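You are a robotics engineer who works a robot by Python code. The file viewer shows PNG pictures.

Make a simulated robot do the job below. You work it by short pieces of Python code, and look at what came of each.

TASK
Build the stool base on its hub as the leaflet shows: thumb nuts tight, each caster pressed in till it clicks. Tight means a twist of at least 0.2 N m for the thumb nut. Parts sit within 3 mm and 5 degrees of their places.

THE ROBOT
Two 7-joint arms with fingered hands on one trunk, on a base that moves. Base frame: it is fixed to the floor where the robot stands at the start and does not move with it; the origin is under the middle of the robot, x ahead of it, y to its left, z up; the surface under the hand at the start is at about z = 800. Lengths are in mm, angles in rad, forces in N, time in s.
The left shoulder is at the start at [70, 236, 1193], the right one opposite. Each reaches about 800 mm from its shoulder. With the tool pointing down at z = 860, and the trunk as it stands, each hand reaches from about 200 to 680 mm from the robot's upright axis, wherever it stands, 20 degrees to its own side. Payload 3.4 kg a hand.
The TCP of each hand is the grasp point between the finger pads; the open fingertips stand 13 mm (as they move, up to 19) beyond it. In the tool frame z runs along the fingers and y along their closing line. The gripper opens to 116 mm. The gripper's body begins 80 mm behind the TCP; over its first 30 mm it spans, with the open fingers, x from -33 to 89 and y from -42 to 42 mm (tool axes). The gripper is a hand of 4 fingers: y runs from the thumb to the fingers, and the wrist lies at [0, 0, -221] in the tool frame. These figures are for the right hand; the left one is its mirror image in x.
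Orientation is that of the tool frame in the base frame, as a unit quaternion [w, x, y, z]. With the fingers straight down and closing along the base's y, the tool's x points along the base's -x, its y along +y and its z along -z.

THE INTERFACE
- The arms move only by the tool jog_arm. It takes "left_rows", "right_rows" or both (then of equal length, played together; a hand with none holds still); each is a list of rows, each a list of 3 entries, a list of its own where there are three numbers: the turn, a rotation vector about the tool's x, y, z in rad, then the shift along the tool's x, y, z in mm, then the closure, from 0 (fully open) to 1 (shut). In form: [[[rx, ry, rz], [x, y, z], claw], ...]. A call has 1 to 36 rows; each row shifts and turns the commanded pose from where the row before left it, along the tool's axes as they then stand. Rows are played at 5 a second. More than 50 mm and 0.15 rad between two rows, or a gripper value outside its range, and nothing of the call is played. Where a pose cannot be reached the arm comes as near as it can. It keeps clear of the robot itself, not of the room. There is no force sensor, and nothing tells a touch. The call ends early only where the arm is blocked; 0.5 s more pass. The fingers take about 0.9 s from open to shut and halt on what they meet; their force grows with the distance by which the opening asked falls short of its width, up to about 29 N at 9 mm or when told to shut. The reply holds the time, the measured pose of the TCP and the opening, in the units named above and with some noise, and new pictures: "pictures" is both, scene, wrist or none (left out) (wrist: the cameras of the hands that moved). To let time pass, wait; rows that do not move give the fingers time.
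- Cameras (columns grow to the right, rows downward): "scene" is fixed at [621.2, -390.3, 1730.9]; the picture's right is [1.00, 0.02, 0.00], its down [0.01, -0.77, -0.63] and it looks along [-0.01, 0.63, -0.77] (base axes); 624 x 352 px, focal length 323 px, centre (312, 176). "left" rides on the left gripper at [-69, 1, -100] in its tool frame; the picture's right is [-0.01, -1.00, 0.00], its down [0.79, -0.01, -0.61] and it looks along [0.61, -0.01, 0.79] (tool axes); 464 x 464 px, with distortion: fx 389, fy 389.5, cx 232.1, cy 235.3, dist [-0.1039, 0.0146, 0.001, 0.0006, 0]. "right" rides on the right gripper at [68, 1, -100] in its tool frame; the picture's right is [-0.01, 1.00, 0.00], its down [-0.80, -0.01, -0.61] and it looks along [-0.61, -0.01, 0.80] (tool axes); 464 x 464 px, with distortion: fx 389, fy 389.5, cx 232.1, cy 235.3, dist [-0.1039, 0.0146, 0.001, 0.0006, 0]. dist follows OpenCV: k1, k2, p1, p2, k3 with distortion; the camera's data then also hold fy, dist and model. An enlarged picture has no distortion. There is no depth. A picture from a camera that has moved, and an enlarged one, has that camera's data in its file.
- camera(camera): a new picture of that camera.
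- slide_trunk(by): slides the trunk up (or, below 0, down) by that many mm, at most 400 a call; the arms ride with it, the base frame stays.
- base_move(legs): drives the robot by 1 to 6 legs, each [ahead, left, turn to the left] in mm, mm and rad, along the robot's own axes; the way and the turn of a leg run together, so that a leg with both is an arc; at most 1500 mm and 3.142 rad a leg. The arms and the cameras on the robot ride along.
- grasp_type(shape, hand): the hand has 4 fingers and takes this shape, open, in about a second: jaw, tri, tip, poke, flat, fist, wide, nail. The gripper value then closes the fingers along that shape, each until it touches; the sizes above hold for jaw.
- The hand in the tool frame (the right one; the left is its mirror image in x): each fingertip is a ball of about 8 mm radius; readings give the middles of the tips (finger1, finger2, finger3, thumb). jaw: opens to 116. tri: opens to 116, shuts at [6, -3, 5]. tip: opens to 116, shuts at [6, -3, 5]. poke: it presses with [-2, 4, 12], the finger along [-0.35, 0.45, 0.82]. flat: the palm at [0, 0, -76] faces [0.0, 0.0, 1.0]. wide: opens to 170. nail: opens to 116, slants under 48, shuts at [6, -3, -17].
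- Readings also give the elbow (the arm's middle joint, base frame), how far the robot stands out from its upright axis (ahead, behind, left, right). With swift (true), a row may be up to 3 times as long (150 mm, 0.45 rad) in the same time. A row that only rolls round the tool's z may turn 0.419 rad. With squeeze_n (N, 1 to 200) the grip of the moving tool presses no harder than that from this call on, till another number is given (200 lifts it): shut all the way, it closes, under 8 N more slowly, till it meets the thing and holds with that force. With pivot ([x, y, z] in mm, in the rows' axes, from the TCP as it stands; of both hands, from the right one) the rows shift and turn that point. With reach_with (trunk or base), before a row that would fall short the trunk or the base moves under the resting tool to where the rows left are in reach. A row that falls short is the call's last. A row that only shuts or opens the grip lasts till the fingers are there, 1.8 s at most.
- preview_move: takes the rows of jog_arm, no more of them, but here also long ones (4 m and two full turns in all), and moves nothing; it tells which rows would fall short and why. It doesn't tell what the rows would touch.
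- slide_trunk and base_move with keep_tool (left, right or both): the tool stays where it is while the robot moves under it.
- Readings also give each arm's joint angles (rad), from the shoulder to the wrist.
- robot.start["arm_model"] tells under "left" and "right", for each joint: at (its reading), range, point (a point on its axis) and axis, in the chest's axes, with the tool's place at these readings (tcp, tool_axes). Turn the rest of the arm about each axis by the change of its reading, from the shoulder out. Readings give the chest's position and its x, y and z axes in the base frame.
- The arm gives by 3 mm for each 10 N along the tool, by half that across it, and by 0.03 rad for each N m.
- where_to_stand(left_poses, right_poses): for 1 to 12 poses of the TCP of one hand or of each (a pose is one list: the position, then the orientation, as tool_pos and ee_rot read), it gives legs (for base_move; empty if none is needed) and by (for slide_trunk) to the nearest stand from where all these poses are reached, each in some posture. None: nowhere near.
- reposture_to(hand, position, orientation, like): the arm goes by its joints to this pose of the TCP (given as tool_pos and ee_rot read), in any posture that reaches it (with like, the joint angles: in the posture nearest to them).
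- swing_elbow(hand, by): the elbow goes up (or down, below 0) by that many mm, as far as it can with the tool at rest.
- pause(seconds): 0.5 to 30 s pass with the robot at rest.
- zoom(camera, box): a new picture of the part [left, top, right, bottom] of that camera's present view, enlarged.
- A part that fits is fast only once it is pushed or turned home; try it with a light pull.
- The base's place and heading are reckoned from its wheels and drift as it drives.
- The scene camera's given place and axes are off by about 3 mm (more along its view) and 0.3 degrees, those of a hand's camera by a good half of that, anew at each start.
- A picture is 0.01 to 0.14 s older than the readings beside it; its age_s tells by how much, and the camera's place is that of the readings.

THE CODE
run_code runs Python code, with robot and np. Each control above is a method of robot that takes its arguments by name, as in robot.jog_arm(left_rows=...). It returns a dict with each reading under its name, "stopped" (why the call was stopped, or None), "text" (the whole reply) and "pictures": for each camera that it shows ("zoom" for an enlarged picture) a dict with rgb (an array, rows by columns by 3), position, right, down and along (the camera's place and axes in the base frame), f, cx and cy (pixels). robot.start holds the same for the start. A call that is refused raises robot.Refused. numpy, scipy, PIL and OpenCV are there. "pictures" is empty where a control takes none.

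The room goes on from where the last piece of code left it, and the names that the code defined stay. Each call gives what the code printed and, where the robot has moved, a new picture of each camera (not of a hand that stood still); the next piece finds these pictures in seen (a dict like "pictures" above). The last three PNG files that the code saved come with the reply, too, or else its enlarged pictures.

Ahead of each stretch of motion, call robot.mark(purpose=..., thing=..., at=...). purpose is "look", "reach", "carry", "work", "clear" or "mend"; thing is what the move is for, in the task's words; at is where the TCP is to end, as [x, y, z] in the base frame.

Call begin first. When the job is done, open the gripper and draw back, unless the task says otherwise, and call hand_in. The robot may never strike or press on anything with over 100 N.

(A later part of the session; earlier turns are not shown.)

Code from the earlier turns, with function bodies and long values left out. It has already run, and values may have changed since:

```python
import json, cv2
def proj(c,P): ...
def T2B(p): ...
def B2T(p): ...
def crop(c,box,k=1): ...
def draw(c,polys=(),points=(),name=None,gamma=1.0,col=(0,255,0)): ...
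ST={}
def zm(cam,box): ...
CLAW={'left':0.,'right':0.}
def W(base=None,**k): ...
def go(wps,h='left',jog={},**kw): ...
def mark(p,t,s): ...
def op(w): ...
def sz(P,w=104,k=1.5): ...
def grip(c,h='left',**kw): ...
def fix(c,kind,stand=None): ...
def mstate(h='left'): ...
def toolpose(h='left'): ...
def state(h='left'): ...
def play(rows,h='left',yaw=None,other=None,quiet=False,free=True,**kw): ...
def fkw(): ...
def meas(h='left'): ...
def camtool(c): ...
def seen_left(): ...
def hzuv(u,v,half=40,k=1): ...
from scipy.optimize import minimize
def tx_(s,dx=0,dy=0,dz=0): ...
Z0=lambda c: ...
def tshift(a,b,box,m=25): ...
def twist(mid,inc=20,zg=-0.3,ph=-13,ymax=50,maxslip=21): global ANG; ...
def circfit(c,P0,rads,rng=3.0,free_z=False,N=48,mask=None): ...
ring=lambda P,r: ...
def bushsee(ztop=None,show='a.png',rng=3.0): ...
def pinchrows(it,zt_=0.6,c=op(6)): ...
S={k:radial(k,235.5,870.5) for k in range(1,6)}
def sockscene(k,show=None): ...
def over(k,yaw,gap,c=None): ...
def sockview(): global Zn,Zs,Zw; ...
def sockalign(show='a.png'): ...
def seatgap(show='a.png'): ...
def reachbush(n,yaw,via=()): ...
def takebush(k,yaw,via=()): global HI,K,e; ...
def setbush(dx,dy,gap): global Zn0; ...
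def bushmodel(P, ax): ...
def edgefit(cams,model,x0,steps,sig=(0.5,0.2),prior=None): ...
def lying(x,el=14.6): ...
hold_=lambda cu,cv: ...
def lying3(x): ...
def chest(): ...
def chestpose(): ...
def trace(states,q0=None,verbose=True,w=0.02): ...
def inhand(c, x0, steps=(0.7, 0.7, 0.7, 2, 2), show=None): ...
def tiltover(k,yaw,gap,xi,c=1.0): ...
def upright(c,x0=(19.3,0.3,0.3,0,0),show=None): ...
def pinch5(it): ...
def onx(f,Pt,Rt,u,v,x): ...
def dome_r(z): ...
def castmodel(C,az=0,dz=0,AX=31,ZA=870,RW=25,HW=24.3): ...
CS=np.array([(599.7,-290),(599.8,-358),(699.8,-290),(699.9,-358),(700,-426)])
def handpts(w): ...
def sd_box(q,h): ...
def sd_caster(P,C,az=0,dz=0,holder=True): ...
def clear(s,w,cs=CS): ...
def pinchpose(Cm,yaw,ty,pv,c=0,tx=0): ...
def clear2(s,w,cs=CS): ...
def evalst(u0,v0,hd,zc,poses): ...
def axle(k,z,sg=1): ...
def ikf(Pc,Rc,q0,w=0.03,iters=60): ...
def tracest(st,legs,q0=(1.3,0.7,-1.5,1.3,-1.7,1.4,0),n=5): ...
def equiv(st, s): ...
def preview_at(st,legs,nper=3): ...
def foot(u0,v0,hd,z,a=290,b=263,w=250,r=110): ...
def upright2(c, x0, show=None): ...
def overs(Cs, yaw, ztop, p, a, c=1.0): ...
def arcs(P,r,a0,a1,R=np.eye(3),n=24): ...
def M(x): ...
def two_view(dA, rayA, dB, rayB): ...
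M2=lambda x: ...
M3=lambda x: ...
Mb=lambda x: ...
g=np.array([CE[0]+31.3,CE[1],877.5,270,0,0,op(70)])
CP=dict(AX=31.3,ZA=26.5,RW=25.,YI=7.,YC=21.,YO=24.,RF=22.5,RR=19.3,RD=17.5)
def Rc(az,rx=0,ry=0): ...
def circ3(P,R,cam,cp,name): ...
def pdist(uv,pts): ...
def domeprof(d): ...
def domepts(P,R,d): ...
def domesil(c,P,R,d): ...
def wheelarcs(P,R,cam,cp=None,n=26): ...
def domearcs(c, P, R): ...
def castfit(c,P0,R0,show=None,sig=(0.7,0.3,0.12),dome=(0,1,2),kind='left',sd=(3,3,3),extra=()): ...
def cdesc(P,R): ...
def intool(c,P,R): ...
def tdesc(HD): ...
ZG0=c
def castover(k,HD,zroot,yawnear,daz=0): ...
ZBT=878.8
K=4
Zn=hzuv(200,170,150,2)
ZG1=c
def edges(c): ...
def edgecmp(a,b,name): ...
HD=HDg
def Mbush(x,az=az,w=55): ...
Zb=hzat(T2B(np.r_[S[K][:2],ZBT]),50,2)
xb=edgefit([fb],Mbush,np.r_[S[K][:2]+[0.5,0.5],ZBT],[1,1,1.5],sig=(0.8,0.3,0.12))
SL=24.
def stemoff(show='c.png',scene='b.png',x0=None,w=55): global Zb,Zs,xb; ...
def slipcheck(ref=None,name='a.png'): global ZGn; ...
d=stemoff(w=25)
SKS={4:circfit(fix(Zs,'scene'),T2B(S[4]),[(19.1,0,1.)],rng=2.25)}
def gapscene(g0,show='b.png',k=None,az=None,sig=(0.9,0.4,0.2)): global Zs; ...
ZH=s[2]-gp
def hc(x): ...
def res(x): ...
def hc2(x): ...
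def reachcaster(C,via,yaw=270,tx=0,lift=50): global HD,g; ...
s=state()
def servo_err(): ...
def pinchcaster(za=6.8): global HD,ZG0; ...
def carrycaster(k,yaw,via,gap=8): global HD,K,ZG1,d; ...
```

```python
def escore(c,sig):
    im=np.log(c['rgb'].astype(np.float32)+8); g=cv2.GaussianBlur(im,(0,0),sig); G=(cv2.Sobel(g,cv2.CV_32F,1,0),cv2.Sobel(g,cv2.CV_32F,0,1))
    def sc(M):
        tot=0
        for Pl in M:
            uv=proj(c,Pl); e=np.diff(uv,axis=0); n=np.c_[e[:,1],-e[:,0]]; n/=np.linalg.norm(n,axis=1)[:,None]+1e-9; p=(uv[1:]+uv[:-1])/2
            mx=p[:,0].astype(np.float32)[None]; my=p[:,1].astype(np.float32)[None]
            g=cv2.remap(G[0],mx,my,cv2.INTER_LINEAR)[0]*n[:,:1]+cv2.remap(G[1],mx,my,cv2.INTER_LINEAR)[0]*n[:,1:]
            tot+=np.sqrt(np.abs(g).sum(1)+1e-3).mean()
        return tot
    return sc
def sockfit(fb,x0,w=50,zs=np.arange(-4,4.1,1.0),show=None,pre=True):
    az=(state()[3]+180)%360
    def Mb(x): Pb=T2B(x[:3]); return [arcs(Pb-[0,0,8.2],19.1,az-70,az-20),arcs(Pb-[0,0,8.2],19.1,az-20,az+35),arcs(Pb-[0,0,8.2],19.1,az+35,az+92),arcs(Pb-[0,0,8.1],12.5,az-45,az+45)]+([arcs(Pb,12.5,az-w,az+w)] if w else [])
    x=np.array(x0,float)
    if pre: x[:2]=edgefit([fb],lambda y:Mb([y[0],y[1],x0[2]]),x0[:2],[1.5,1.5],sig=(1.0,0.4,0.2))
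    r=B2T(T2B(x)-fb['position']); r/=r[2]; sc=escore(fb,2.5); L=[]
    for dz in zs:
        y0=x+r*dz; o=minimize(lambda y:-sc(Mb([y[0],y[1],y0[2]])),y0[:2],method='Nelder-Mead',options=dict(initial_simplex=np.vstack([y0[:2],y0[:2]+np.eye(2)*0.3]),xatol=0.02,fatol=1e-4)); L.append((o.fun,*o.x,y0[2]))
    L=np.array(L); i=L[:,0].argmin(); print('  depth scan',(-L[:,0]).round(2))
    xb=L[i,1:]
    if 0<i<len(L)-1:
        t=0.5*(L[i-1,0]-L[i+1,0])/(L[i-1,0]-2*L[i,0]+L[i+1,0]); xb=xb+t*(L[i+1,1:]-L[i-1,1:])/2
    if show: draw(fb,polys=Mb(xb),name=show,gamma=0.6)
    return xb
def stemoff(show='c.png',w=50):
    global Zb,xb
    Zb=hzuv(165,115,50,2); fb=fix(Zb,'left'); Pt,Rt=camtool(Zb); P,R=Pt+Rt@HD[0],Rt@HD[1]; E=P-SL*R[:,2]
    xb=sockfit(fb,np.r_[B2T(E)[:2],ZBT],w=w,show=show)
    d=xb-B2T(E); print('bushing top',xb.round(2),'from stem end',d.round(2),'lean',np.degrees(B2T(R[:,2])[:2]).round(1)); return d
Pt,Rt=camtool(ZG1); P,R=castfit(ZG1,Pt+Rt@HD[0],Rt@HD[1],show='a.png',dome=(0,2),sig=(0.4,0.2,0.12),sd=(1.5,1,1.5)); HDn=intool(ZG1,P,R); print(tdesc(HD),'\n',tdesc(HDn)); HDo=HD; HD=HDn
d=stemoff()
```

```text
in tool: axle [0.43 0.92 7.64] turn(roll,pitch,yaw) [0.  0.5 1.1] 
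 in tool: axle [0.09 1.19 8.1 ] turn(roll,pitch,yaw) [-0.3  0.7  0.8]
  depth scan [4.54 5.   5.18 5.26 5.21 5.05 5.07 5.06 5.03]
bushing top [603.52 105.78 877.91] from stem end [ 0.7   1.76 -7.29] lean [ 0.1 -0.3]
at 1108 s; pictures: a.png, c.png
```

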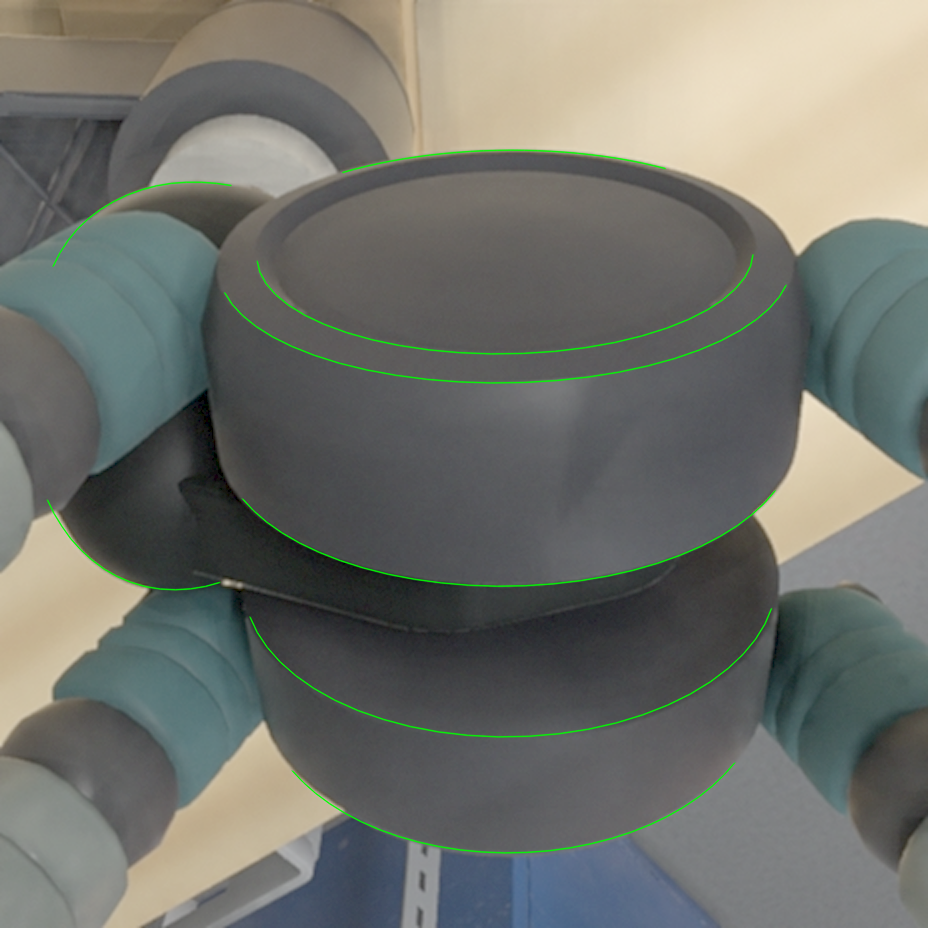

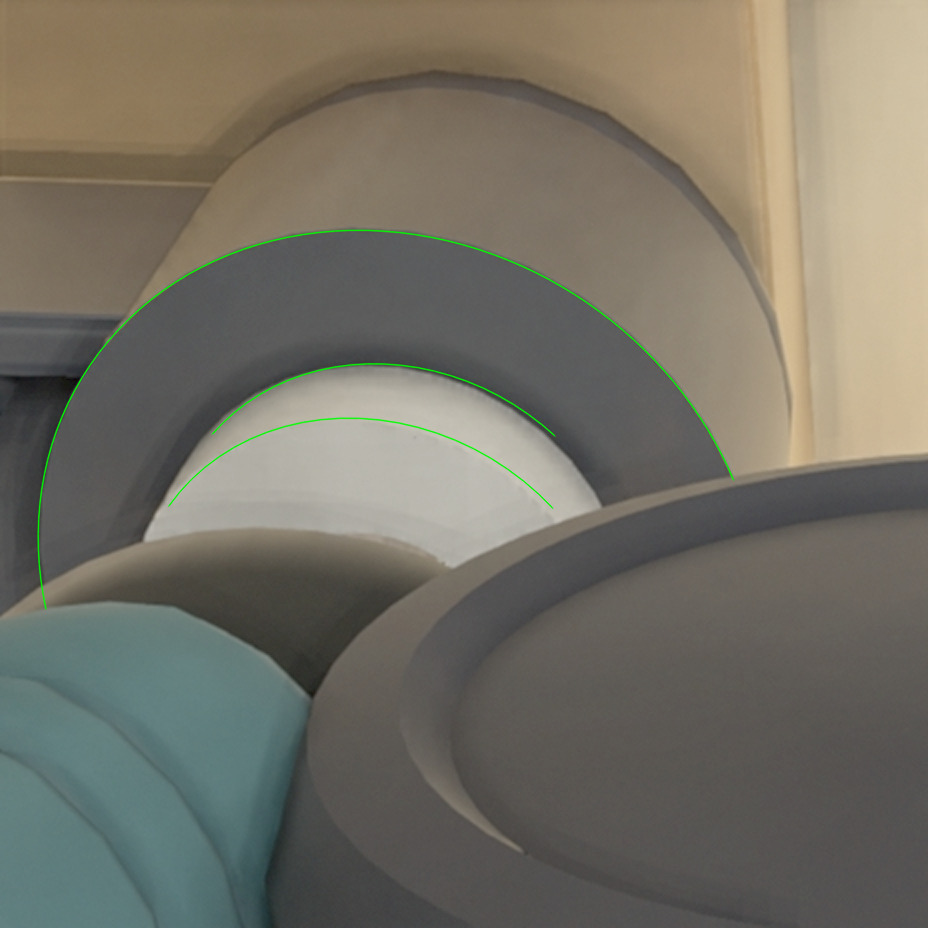

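```python
e_=(mstate()-state())[:3]; c_=d[:2]+0.6*e_[:2]; s=state(); go([W(s,du=c_[0],dv=c_[1],dz=d[2]+2.8)],vmax=4.5,blend=1,acc=4.5)
d=stemoff()
```

```text
t 1108.3 rows 2 cmd [585.71  79.61 943.43 142.96   0.44   0.03] meas-cmd [-0.3  -0.9  -0.93 -0.24  0.14  0.01] grip 44.2 
   q [ 1.39  2.05 -1.55  2.22 -1.58  1.4  -1.7 ] elbowT [ 311.  205. 1216.] chest 1197.7
  depth scan [4.48 4.56 4.87 5.06 5.1  4.96 5.01 5.   5.  ]
bushing top [605.09 107.34 878.49] from stem end [ 0.59  0.93 -2.32] lean [ 0.2 -0.3]
at 1108 s; pictures: scene, left, c.png
```

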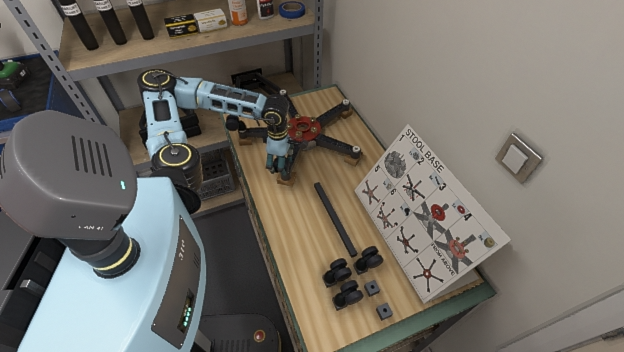

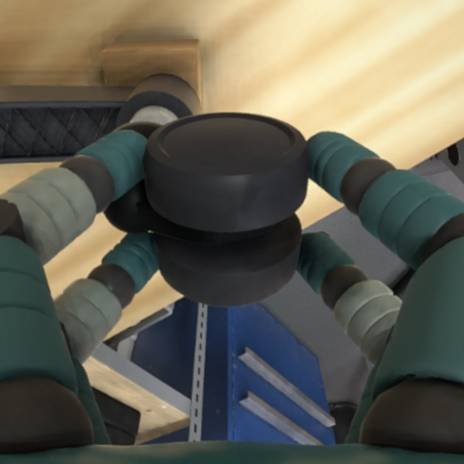

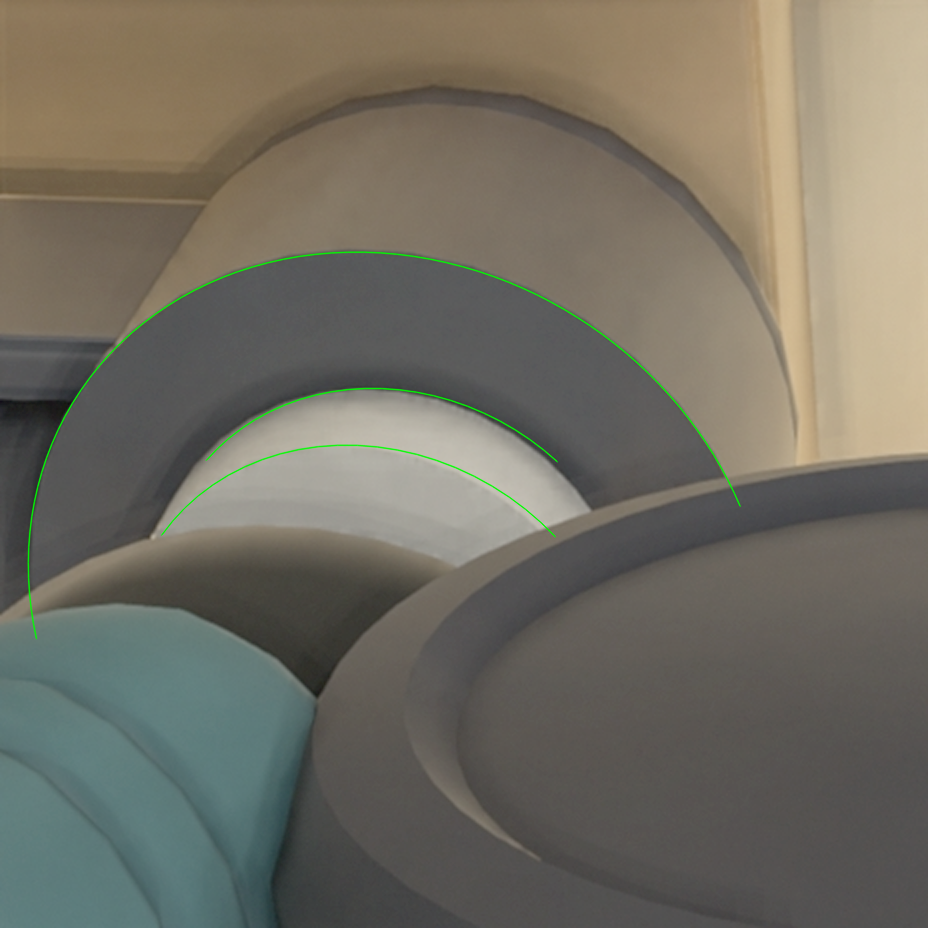

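```python
def enter(d,depth=7):
    global ZH
    e_=(mstate()-state())[:3]; c_=d[:2]+0.5*e_[:2]; s=state(); ZH=s[2]+d[2]-SL+0.5*e_[2]; mark('work','caster',W(s,z=ZH+2.3))
    go([W(s,du=c_[0],dv=c_[1],dz=-1.2),W(s,du=c_[0],dv=c_[1],dz=d[2]-depth)],vmax=3.5,blend=0.5,acc=3.5,jog=dict(free=False)); slipcheck(); print('cmd gap',state()[2]-ZH)
enter(d)
Zs=sz(T2B(S[K]+[0,0,28]),k=2,w=45); draw(Zs,name='b.png',gamma=0.55)
```

```text
t 1109.2 rows 3 cmd [586.16  80.05 934.12 142.96   0.44   0.03] meas-cmd [ 0.03 -1.02 -1.12 -0.13  0.02 -0.09] grip 44.2 
   q [ 1.37  2.04 -1.57  2.21 -1.6   1.37 -1.7 ] elbowT [ 313.  204. 1218.] chest 1197.7
slip px: wheel [2.  0.3 0.9] web [1.3 0.1 0.9] tips [[31.2, 5.0], [30.2, 5.2], [-29.1, 3.4], [-28.6, 4.6]]
cmd gap 17.482559653720273
at 1109 s; pictures: scene, left, a.png, b.png
```

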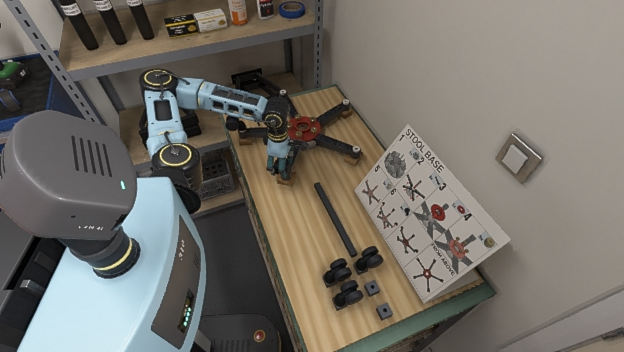

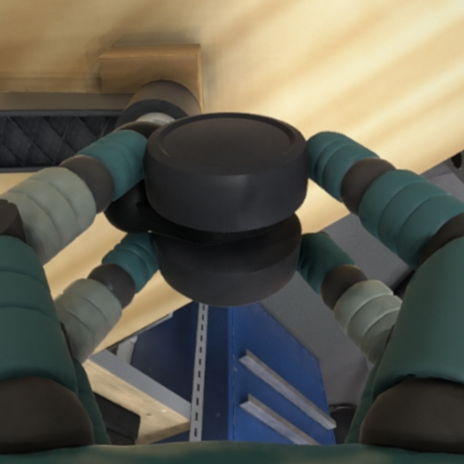

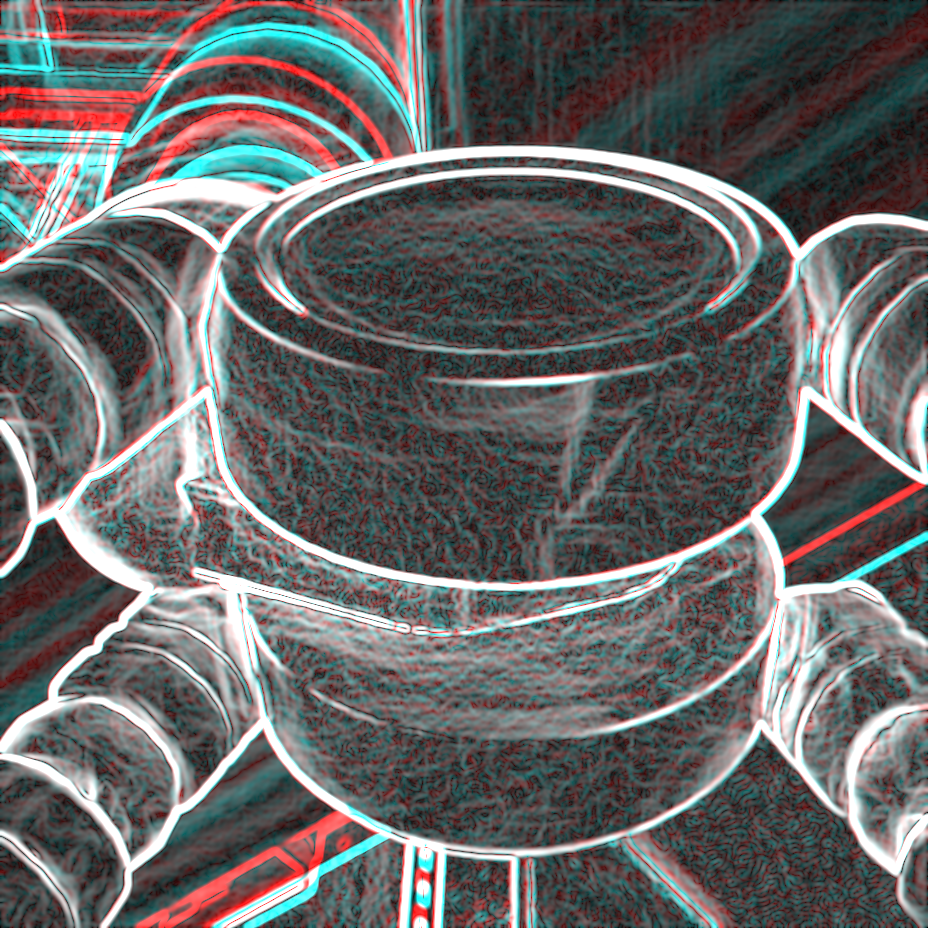

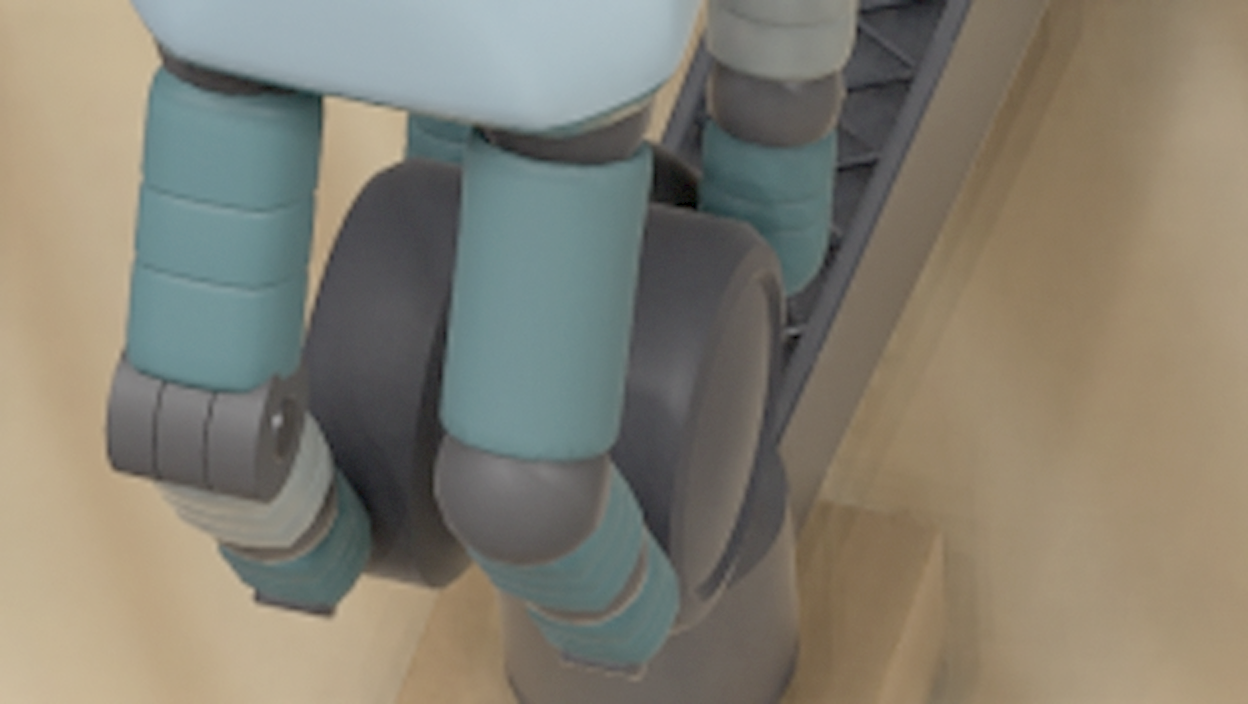

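```python
def scz(): return sz(T2B(S[K]+[0,0,28]),k=2,w=45)
def track(a,b,box,m=110):
    g=lambda c:dict(rgb=np.dstack([255*edges(c)]*3)); return tshift(g(a),g(b),box,m=m)
fs=fix(Zs,'scene'); Pw=T2B(S[K]+[-18,-25,45]); ppm=proj(fs,Pw-[0,0,1])-proj(fs,Pw); print(ppm)
ZR=Zs; box=(680,230,775,560); LOGP=[]; acc_=np.zeros(2); prev=ZR; bx=np.array(box)
for i,gc in enumerate((7.5,5.5,3.5,1.5,-0.5,-2.5)):
    s=state(); go([W(s,z=ZH+gc)],vmax=4,blend=0.5,acc=4,jog=dict(free=False,quiet=True,squeeze_n=200))
    cur=scz(); t=track(prev,cur,tuple(int(v) for v in bx),m=70); acc_+=t[:2]; bx=np.array(box)+np.round(np.r_[acc_,acc_]); bx[3]=min(bx[3],630); prev=cur
    print('cmd gap %.1f'%gc,'wheel went down %.2f'%(acc_@ppm/(ppm@ppm)),'-> gap %.2f'%(16.9-acc_@ppm/(ppm@ppm)),'meas-cmd z %.1f'%(mstate()[2]-state()[2]),np.round(t,1))
slipcheck(); draw(cur,name='b.png',gamma=0.55)
```

```text
[0.6  5.41]
cmd gap 7.5 wheel went down 9.92 -> gap 6.98 meas-cmd z -0.7 [ 4.1 53.8  0.8]
cmd gap 5.5 wheel went down 11.94 -> gap 4.96 meas-cmd z -0.7 [-7.2 11.8  0.9]
cmd gap 3.5 wheel went down 13.59 -> gap 3.31 meas-cmd z -0.4 [0.2 9.  0.9]
cmd gap 1.5 wheel went down 14.01 -> gap 2.89 meas-cmd z 0.5 [0.  2.3 1. ]
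cmd gap -0.5 wheel went down 14.35 -> gap 2.55 meas-cmd z 1.5 [1.7 1.7 1. ]
cmd gap -2.5 wheel went down 14.54 -> gap 2.36 meas-cmd z 3.3 [0.1 1.  1. ]
slip px: wheel [0.8 2.2 0.9] web [-1.   3.3  0.9] tips [[29.8, 3.9], [29.9, 3.4], [-29.1, 3.4], [-27.3, 3.7]]
at 1113 s; pictures: scene, left, a.png, b.png
```

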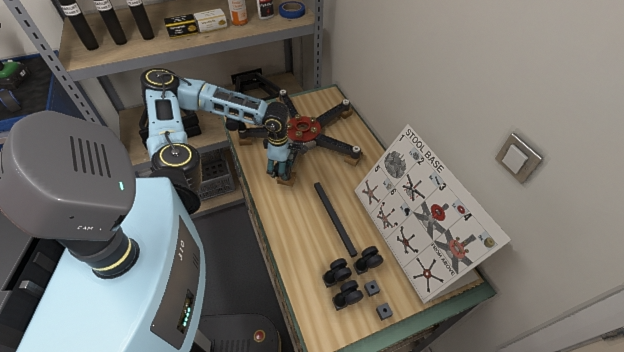

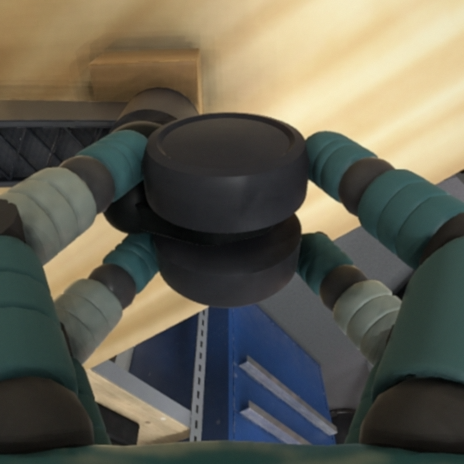

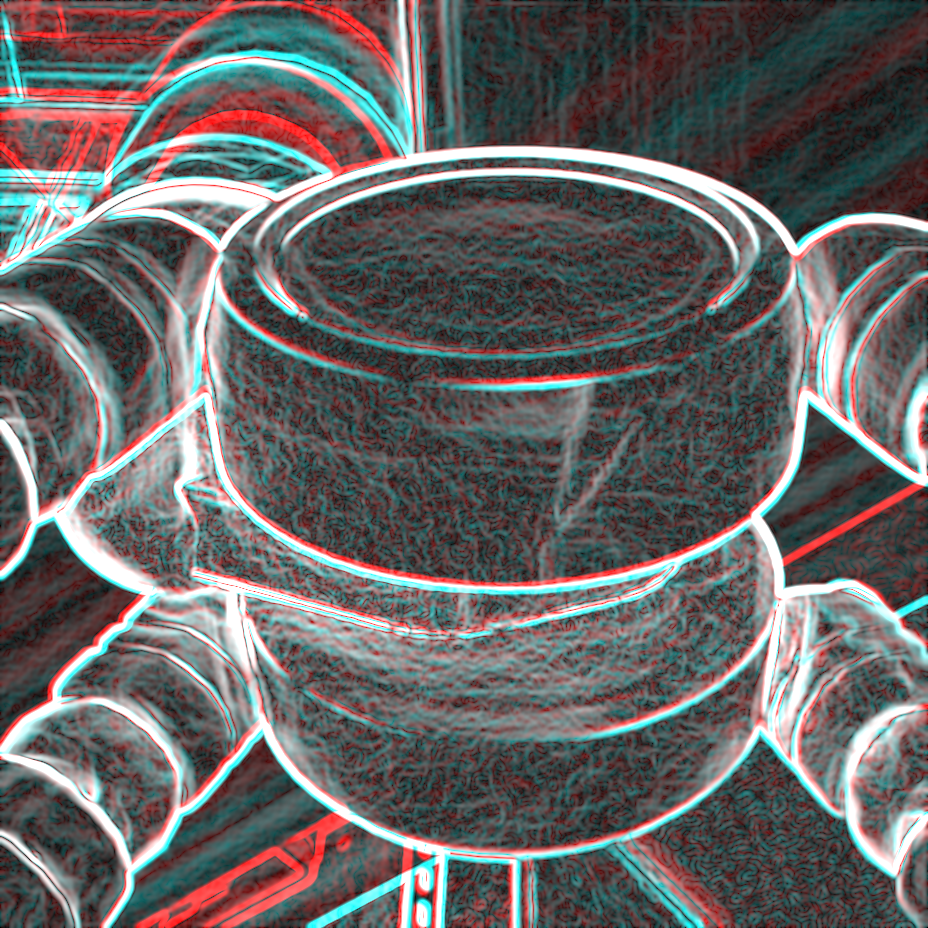

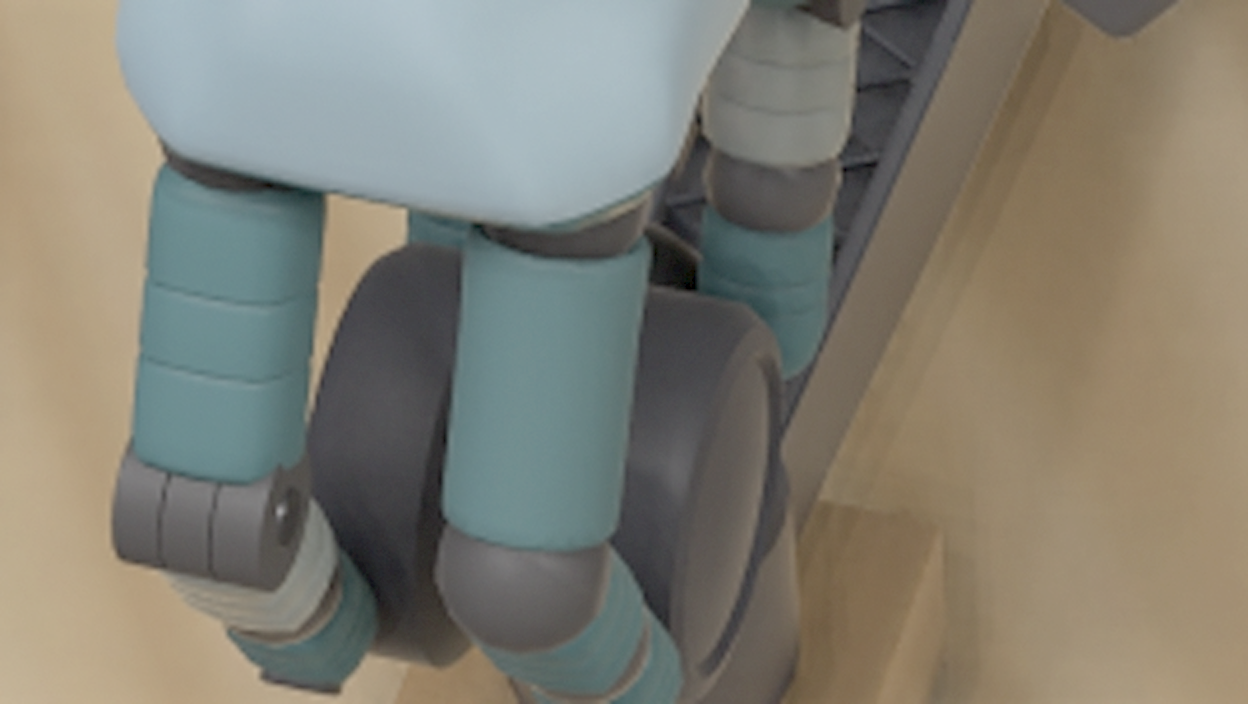

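```python
def presspull(zseat,box,legbox,F=47,pull=5.0):
    global Zs
    s=state(); go([W(s,z=zseat-F*0.3-1.2)],vmax=3.5,blend=0.5,acc=3.5,jog=dict(free=False,quiet=True,squeeze_n=200))
    A=scz(); print('press about %.0f N'%((mstate()[2]-state()[2])/0.3),(mstate()-state())[:3]); slipcheck(name='c.png')
    go([W(s,z=zseat+pull)],vmax=4,blend=0.5,acc=4,jog=dict(free=False,quiet=True))
    Zs=scz(); print('pull: meas-cmd',(mstate()-state())[:3],'caster px',np.round(track(A,Zs,box,m=50),1),'leg px',np.round(track(A,Zs,legbox,m=30),1)); edgecmp(A,Zs,'b.png'); slipcheck()
zseat=ZH+3.3; print(zseat)
presspull(zseat,(680,320,775,630),(820,60,960,330))
```

```text
919.9389065718553
press about 40 N [-1.43 -0.93 11.88]
slip px: wheel [-8.3  5.4  0.8] web [-12.7   8.    0.9] tips [[31.0, 4.9], [31.0, 3.9], [-28.1, 4.2], [-26.9, 3.1]]
pull: meas-cmd [-0.36  0.08 -5.02] caster px [  3.2 -17.6   1. ] leg px [  1.9 -11.2   0.9]
slip px: wheel [-8.7  0.3  0.9] web [-9.5  1.3  0.9] tips [[31.0, 4.9], [31.0, 3.9], [-28.1, 4.2], [-26.9, 3.1]]
at 1115 s; pictures: scene, left, c.png, b.png, a.png
```

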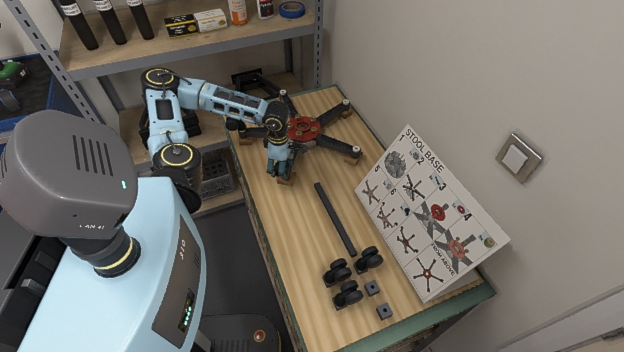

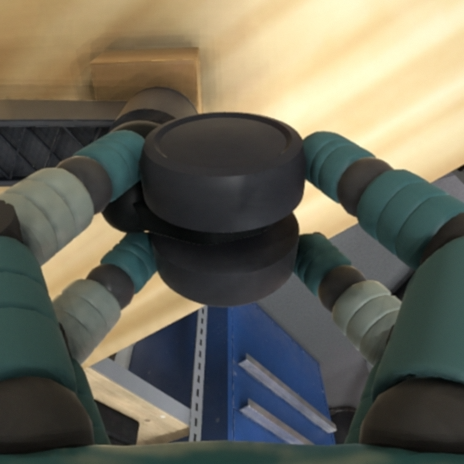

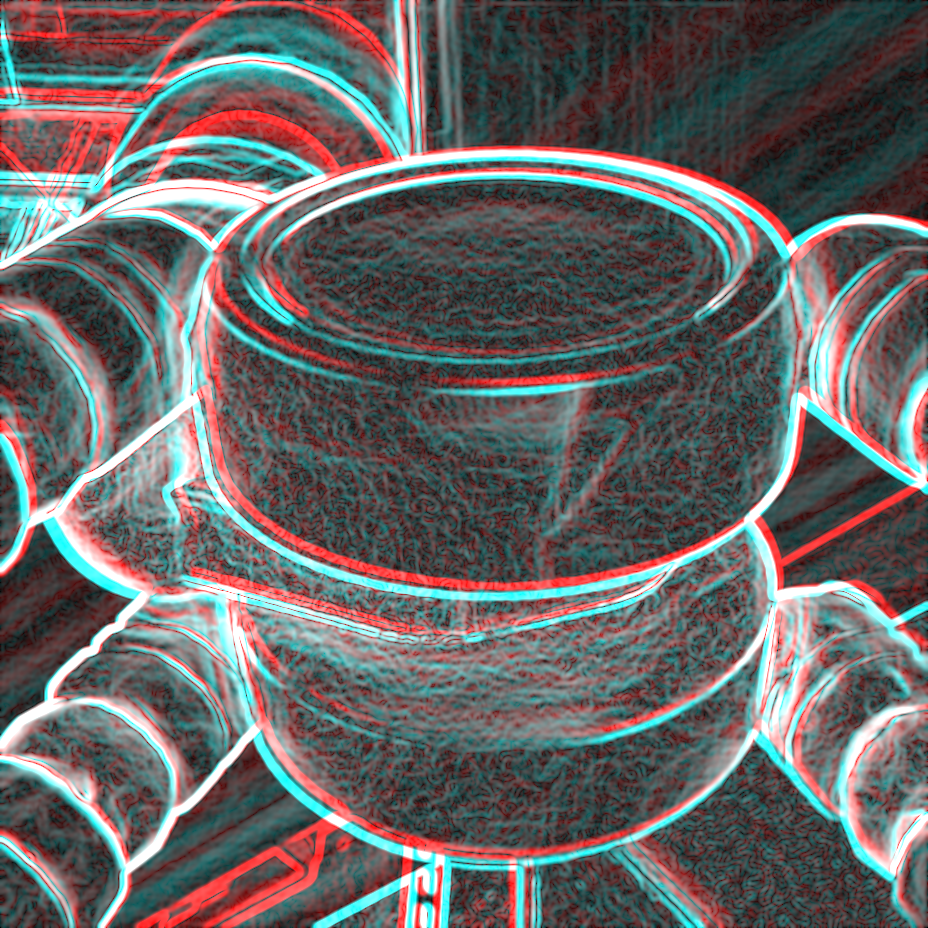

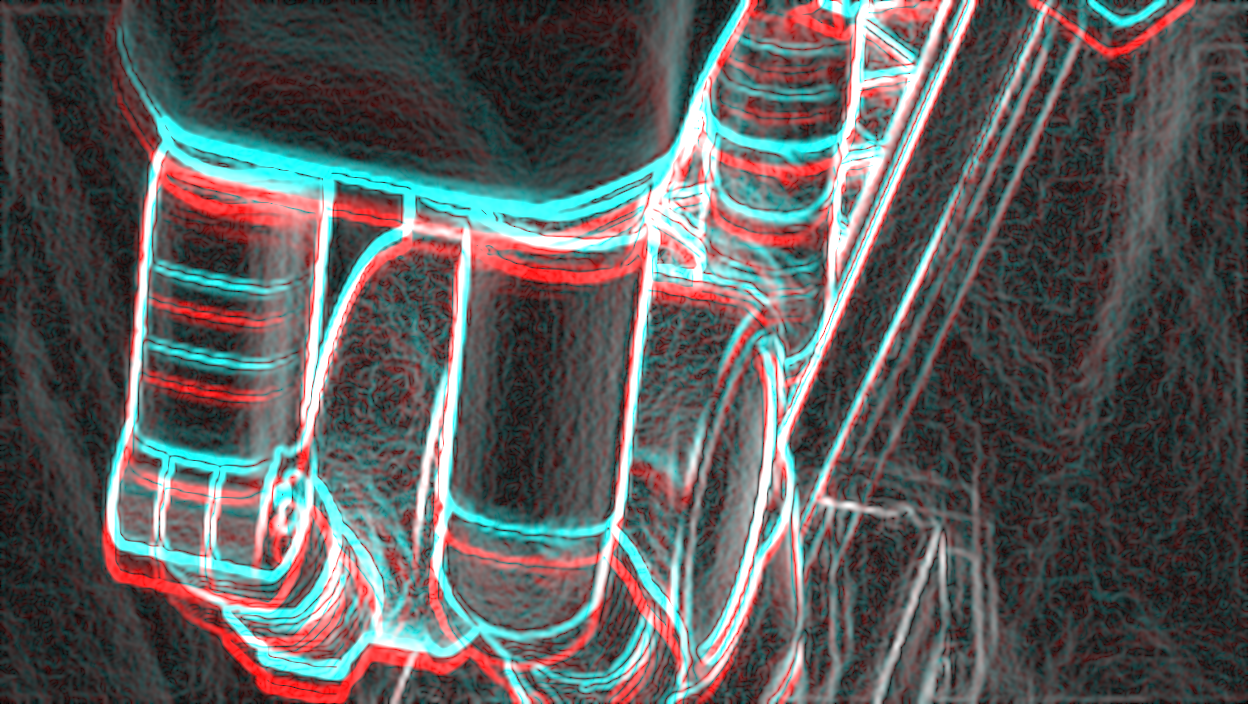

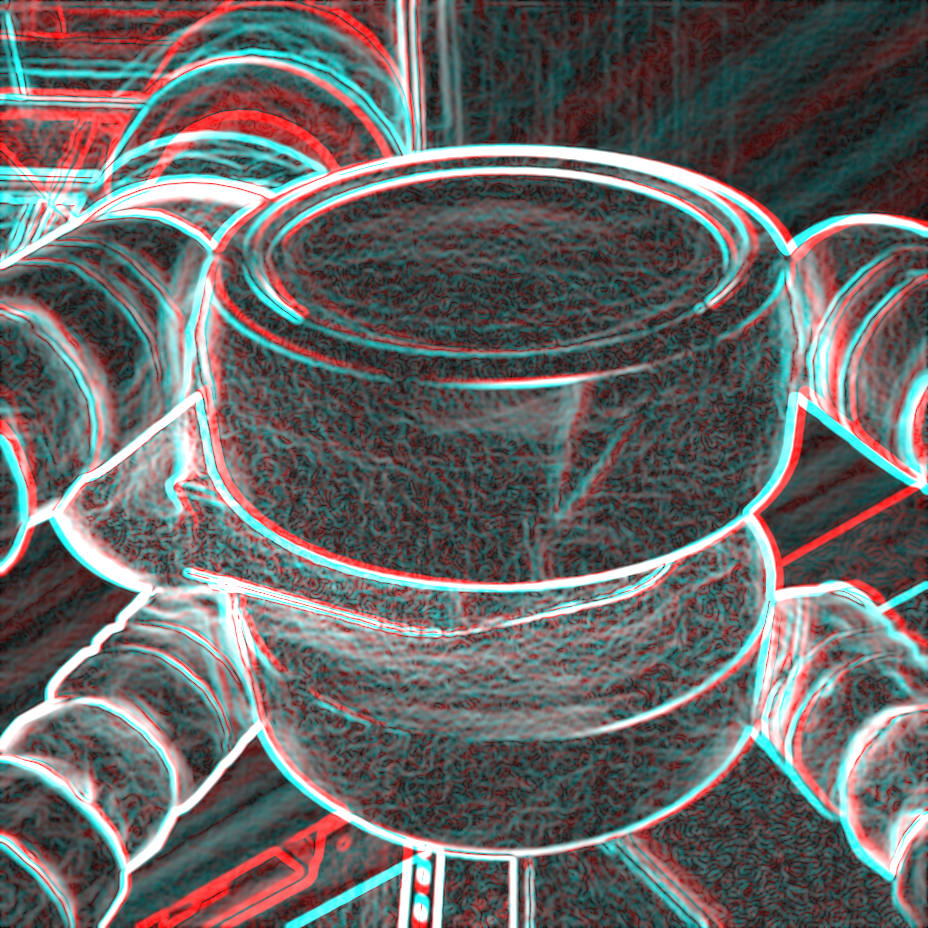

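```python
def release(z,w=68):
    s=state(); mark('clear','caster',W(s,z=z+45))
    go([W(s,z=z)],vmax=3,blend=0.5,acc=3,jog=dict(free=False,quiet=True)); grip(op(w),quiet=True)
    c=hzuv(215,200,125,2); Pt,Rt=camtool(c); P,R=castfit(c,Pt+Rt@HD[0],Rt@HD[1],show='a.png',dome=(0,2)); print(cdesc(P,R)); return P,R
P,R=release(zseat-0.8)
SH=crop(zm('scene',[200,40,380,142]),(0,0,624,352),2); draw(SH,name='b.png',gamma=0.6)
cS4=seen_left(); 
draw(Zn,name='c.png',gamma=0.6)
```

```text
stem root [605.4 105.5 881.1] axle [586.8  80.1 910.5] heading -125.9 roll 0.3 pitch 0.2
at 1117 s; pictures: scene, left, a.png, b.png, c.png
```

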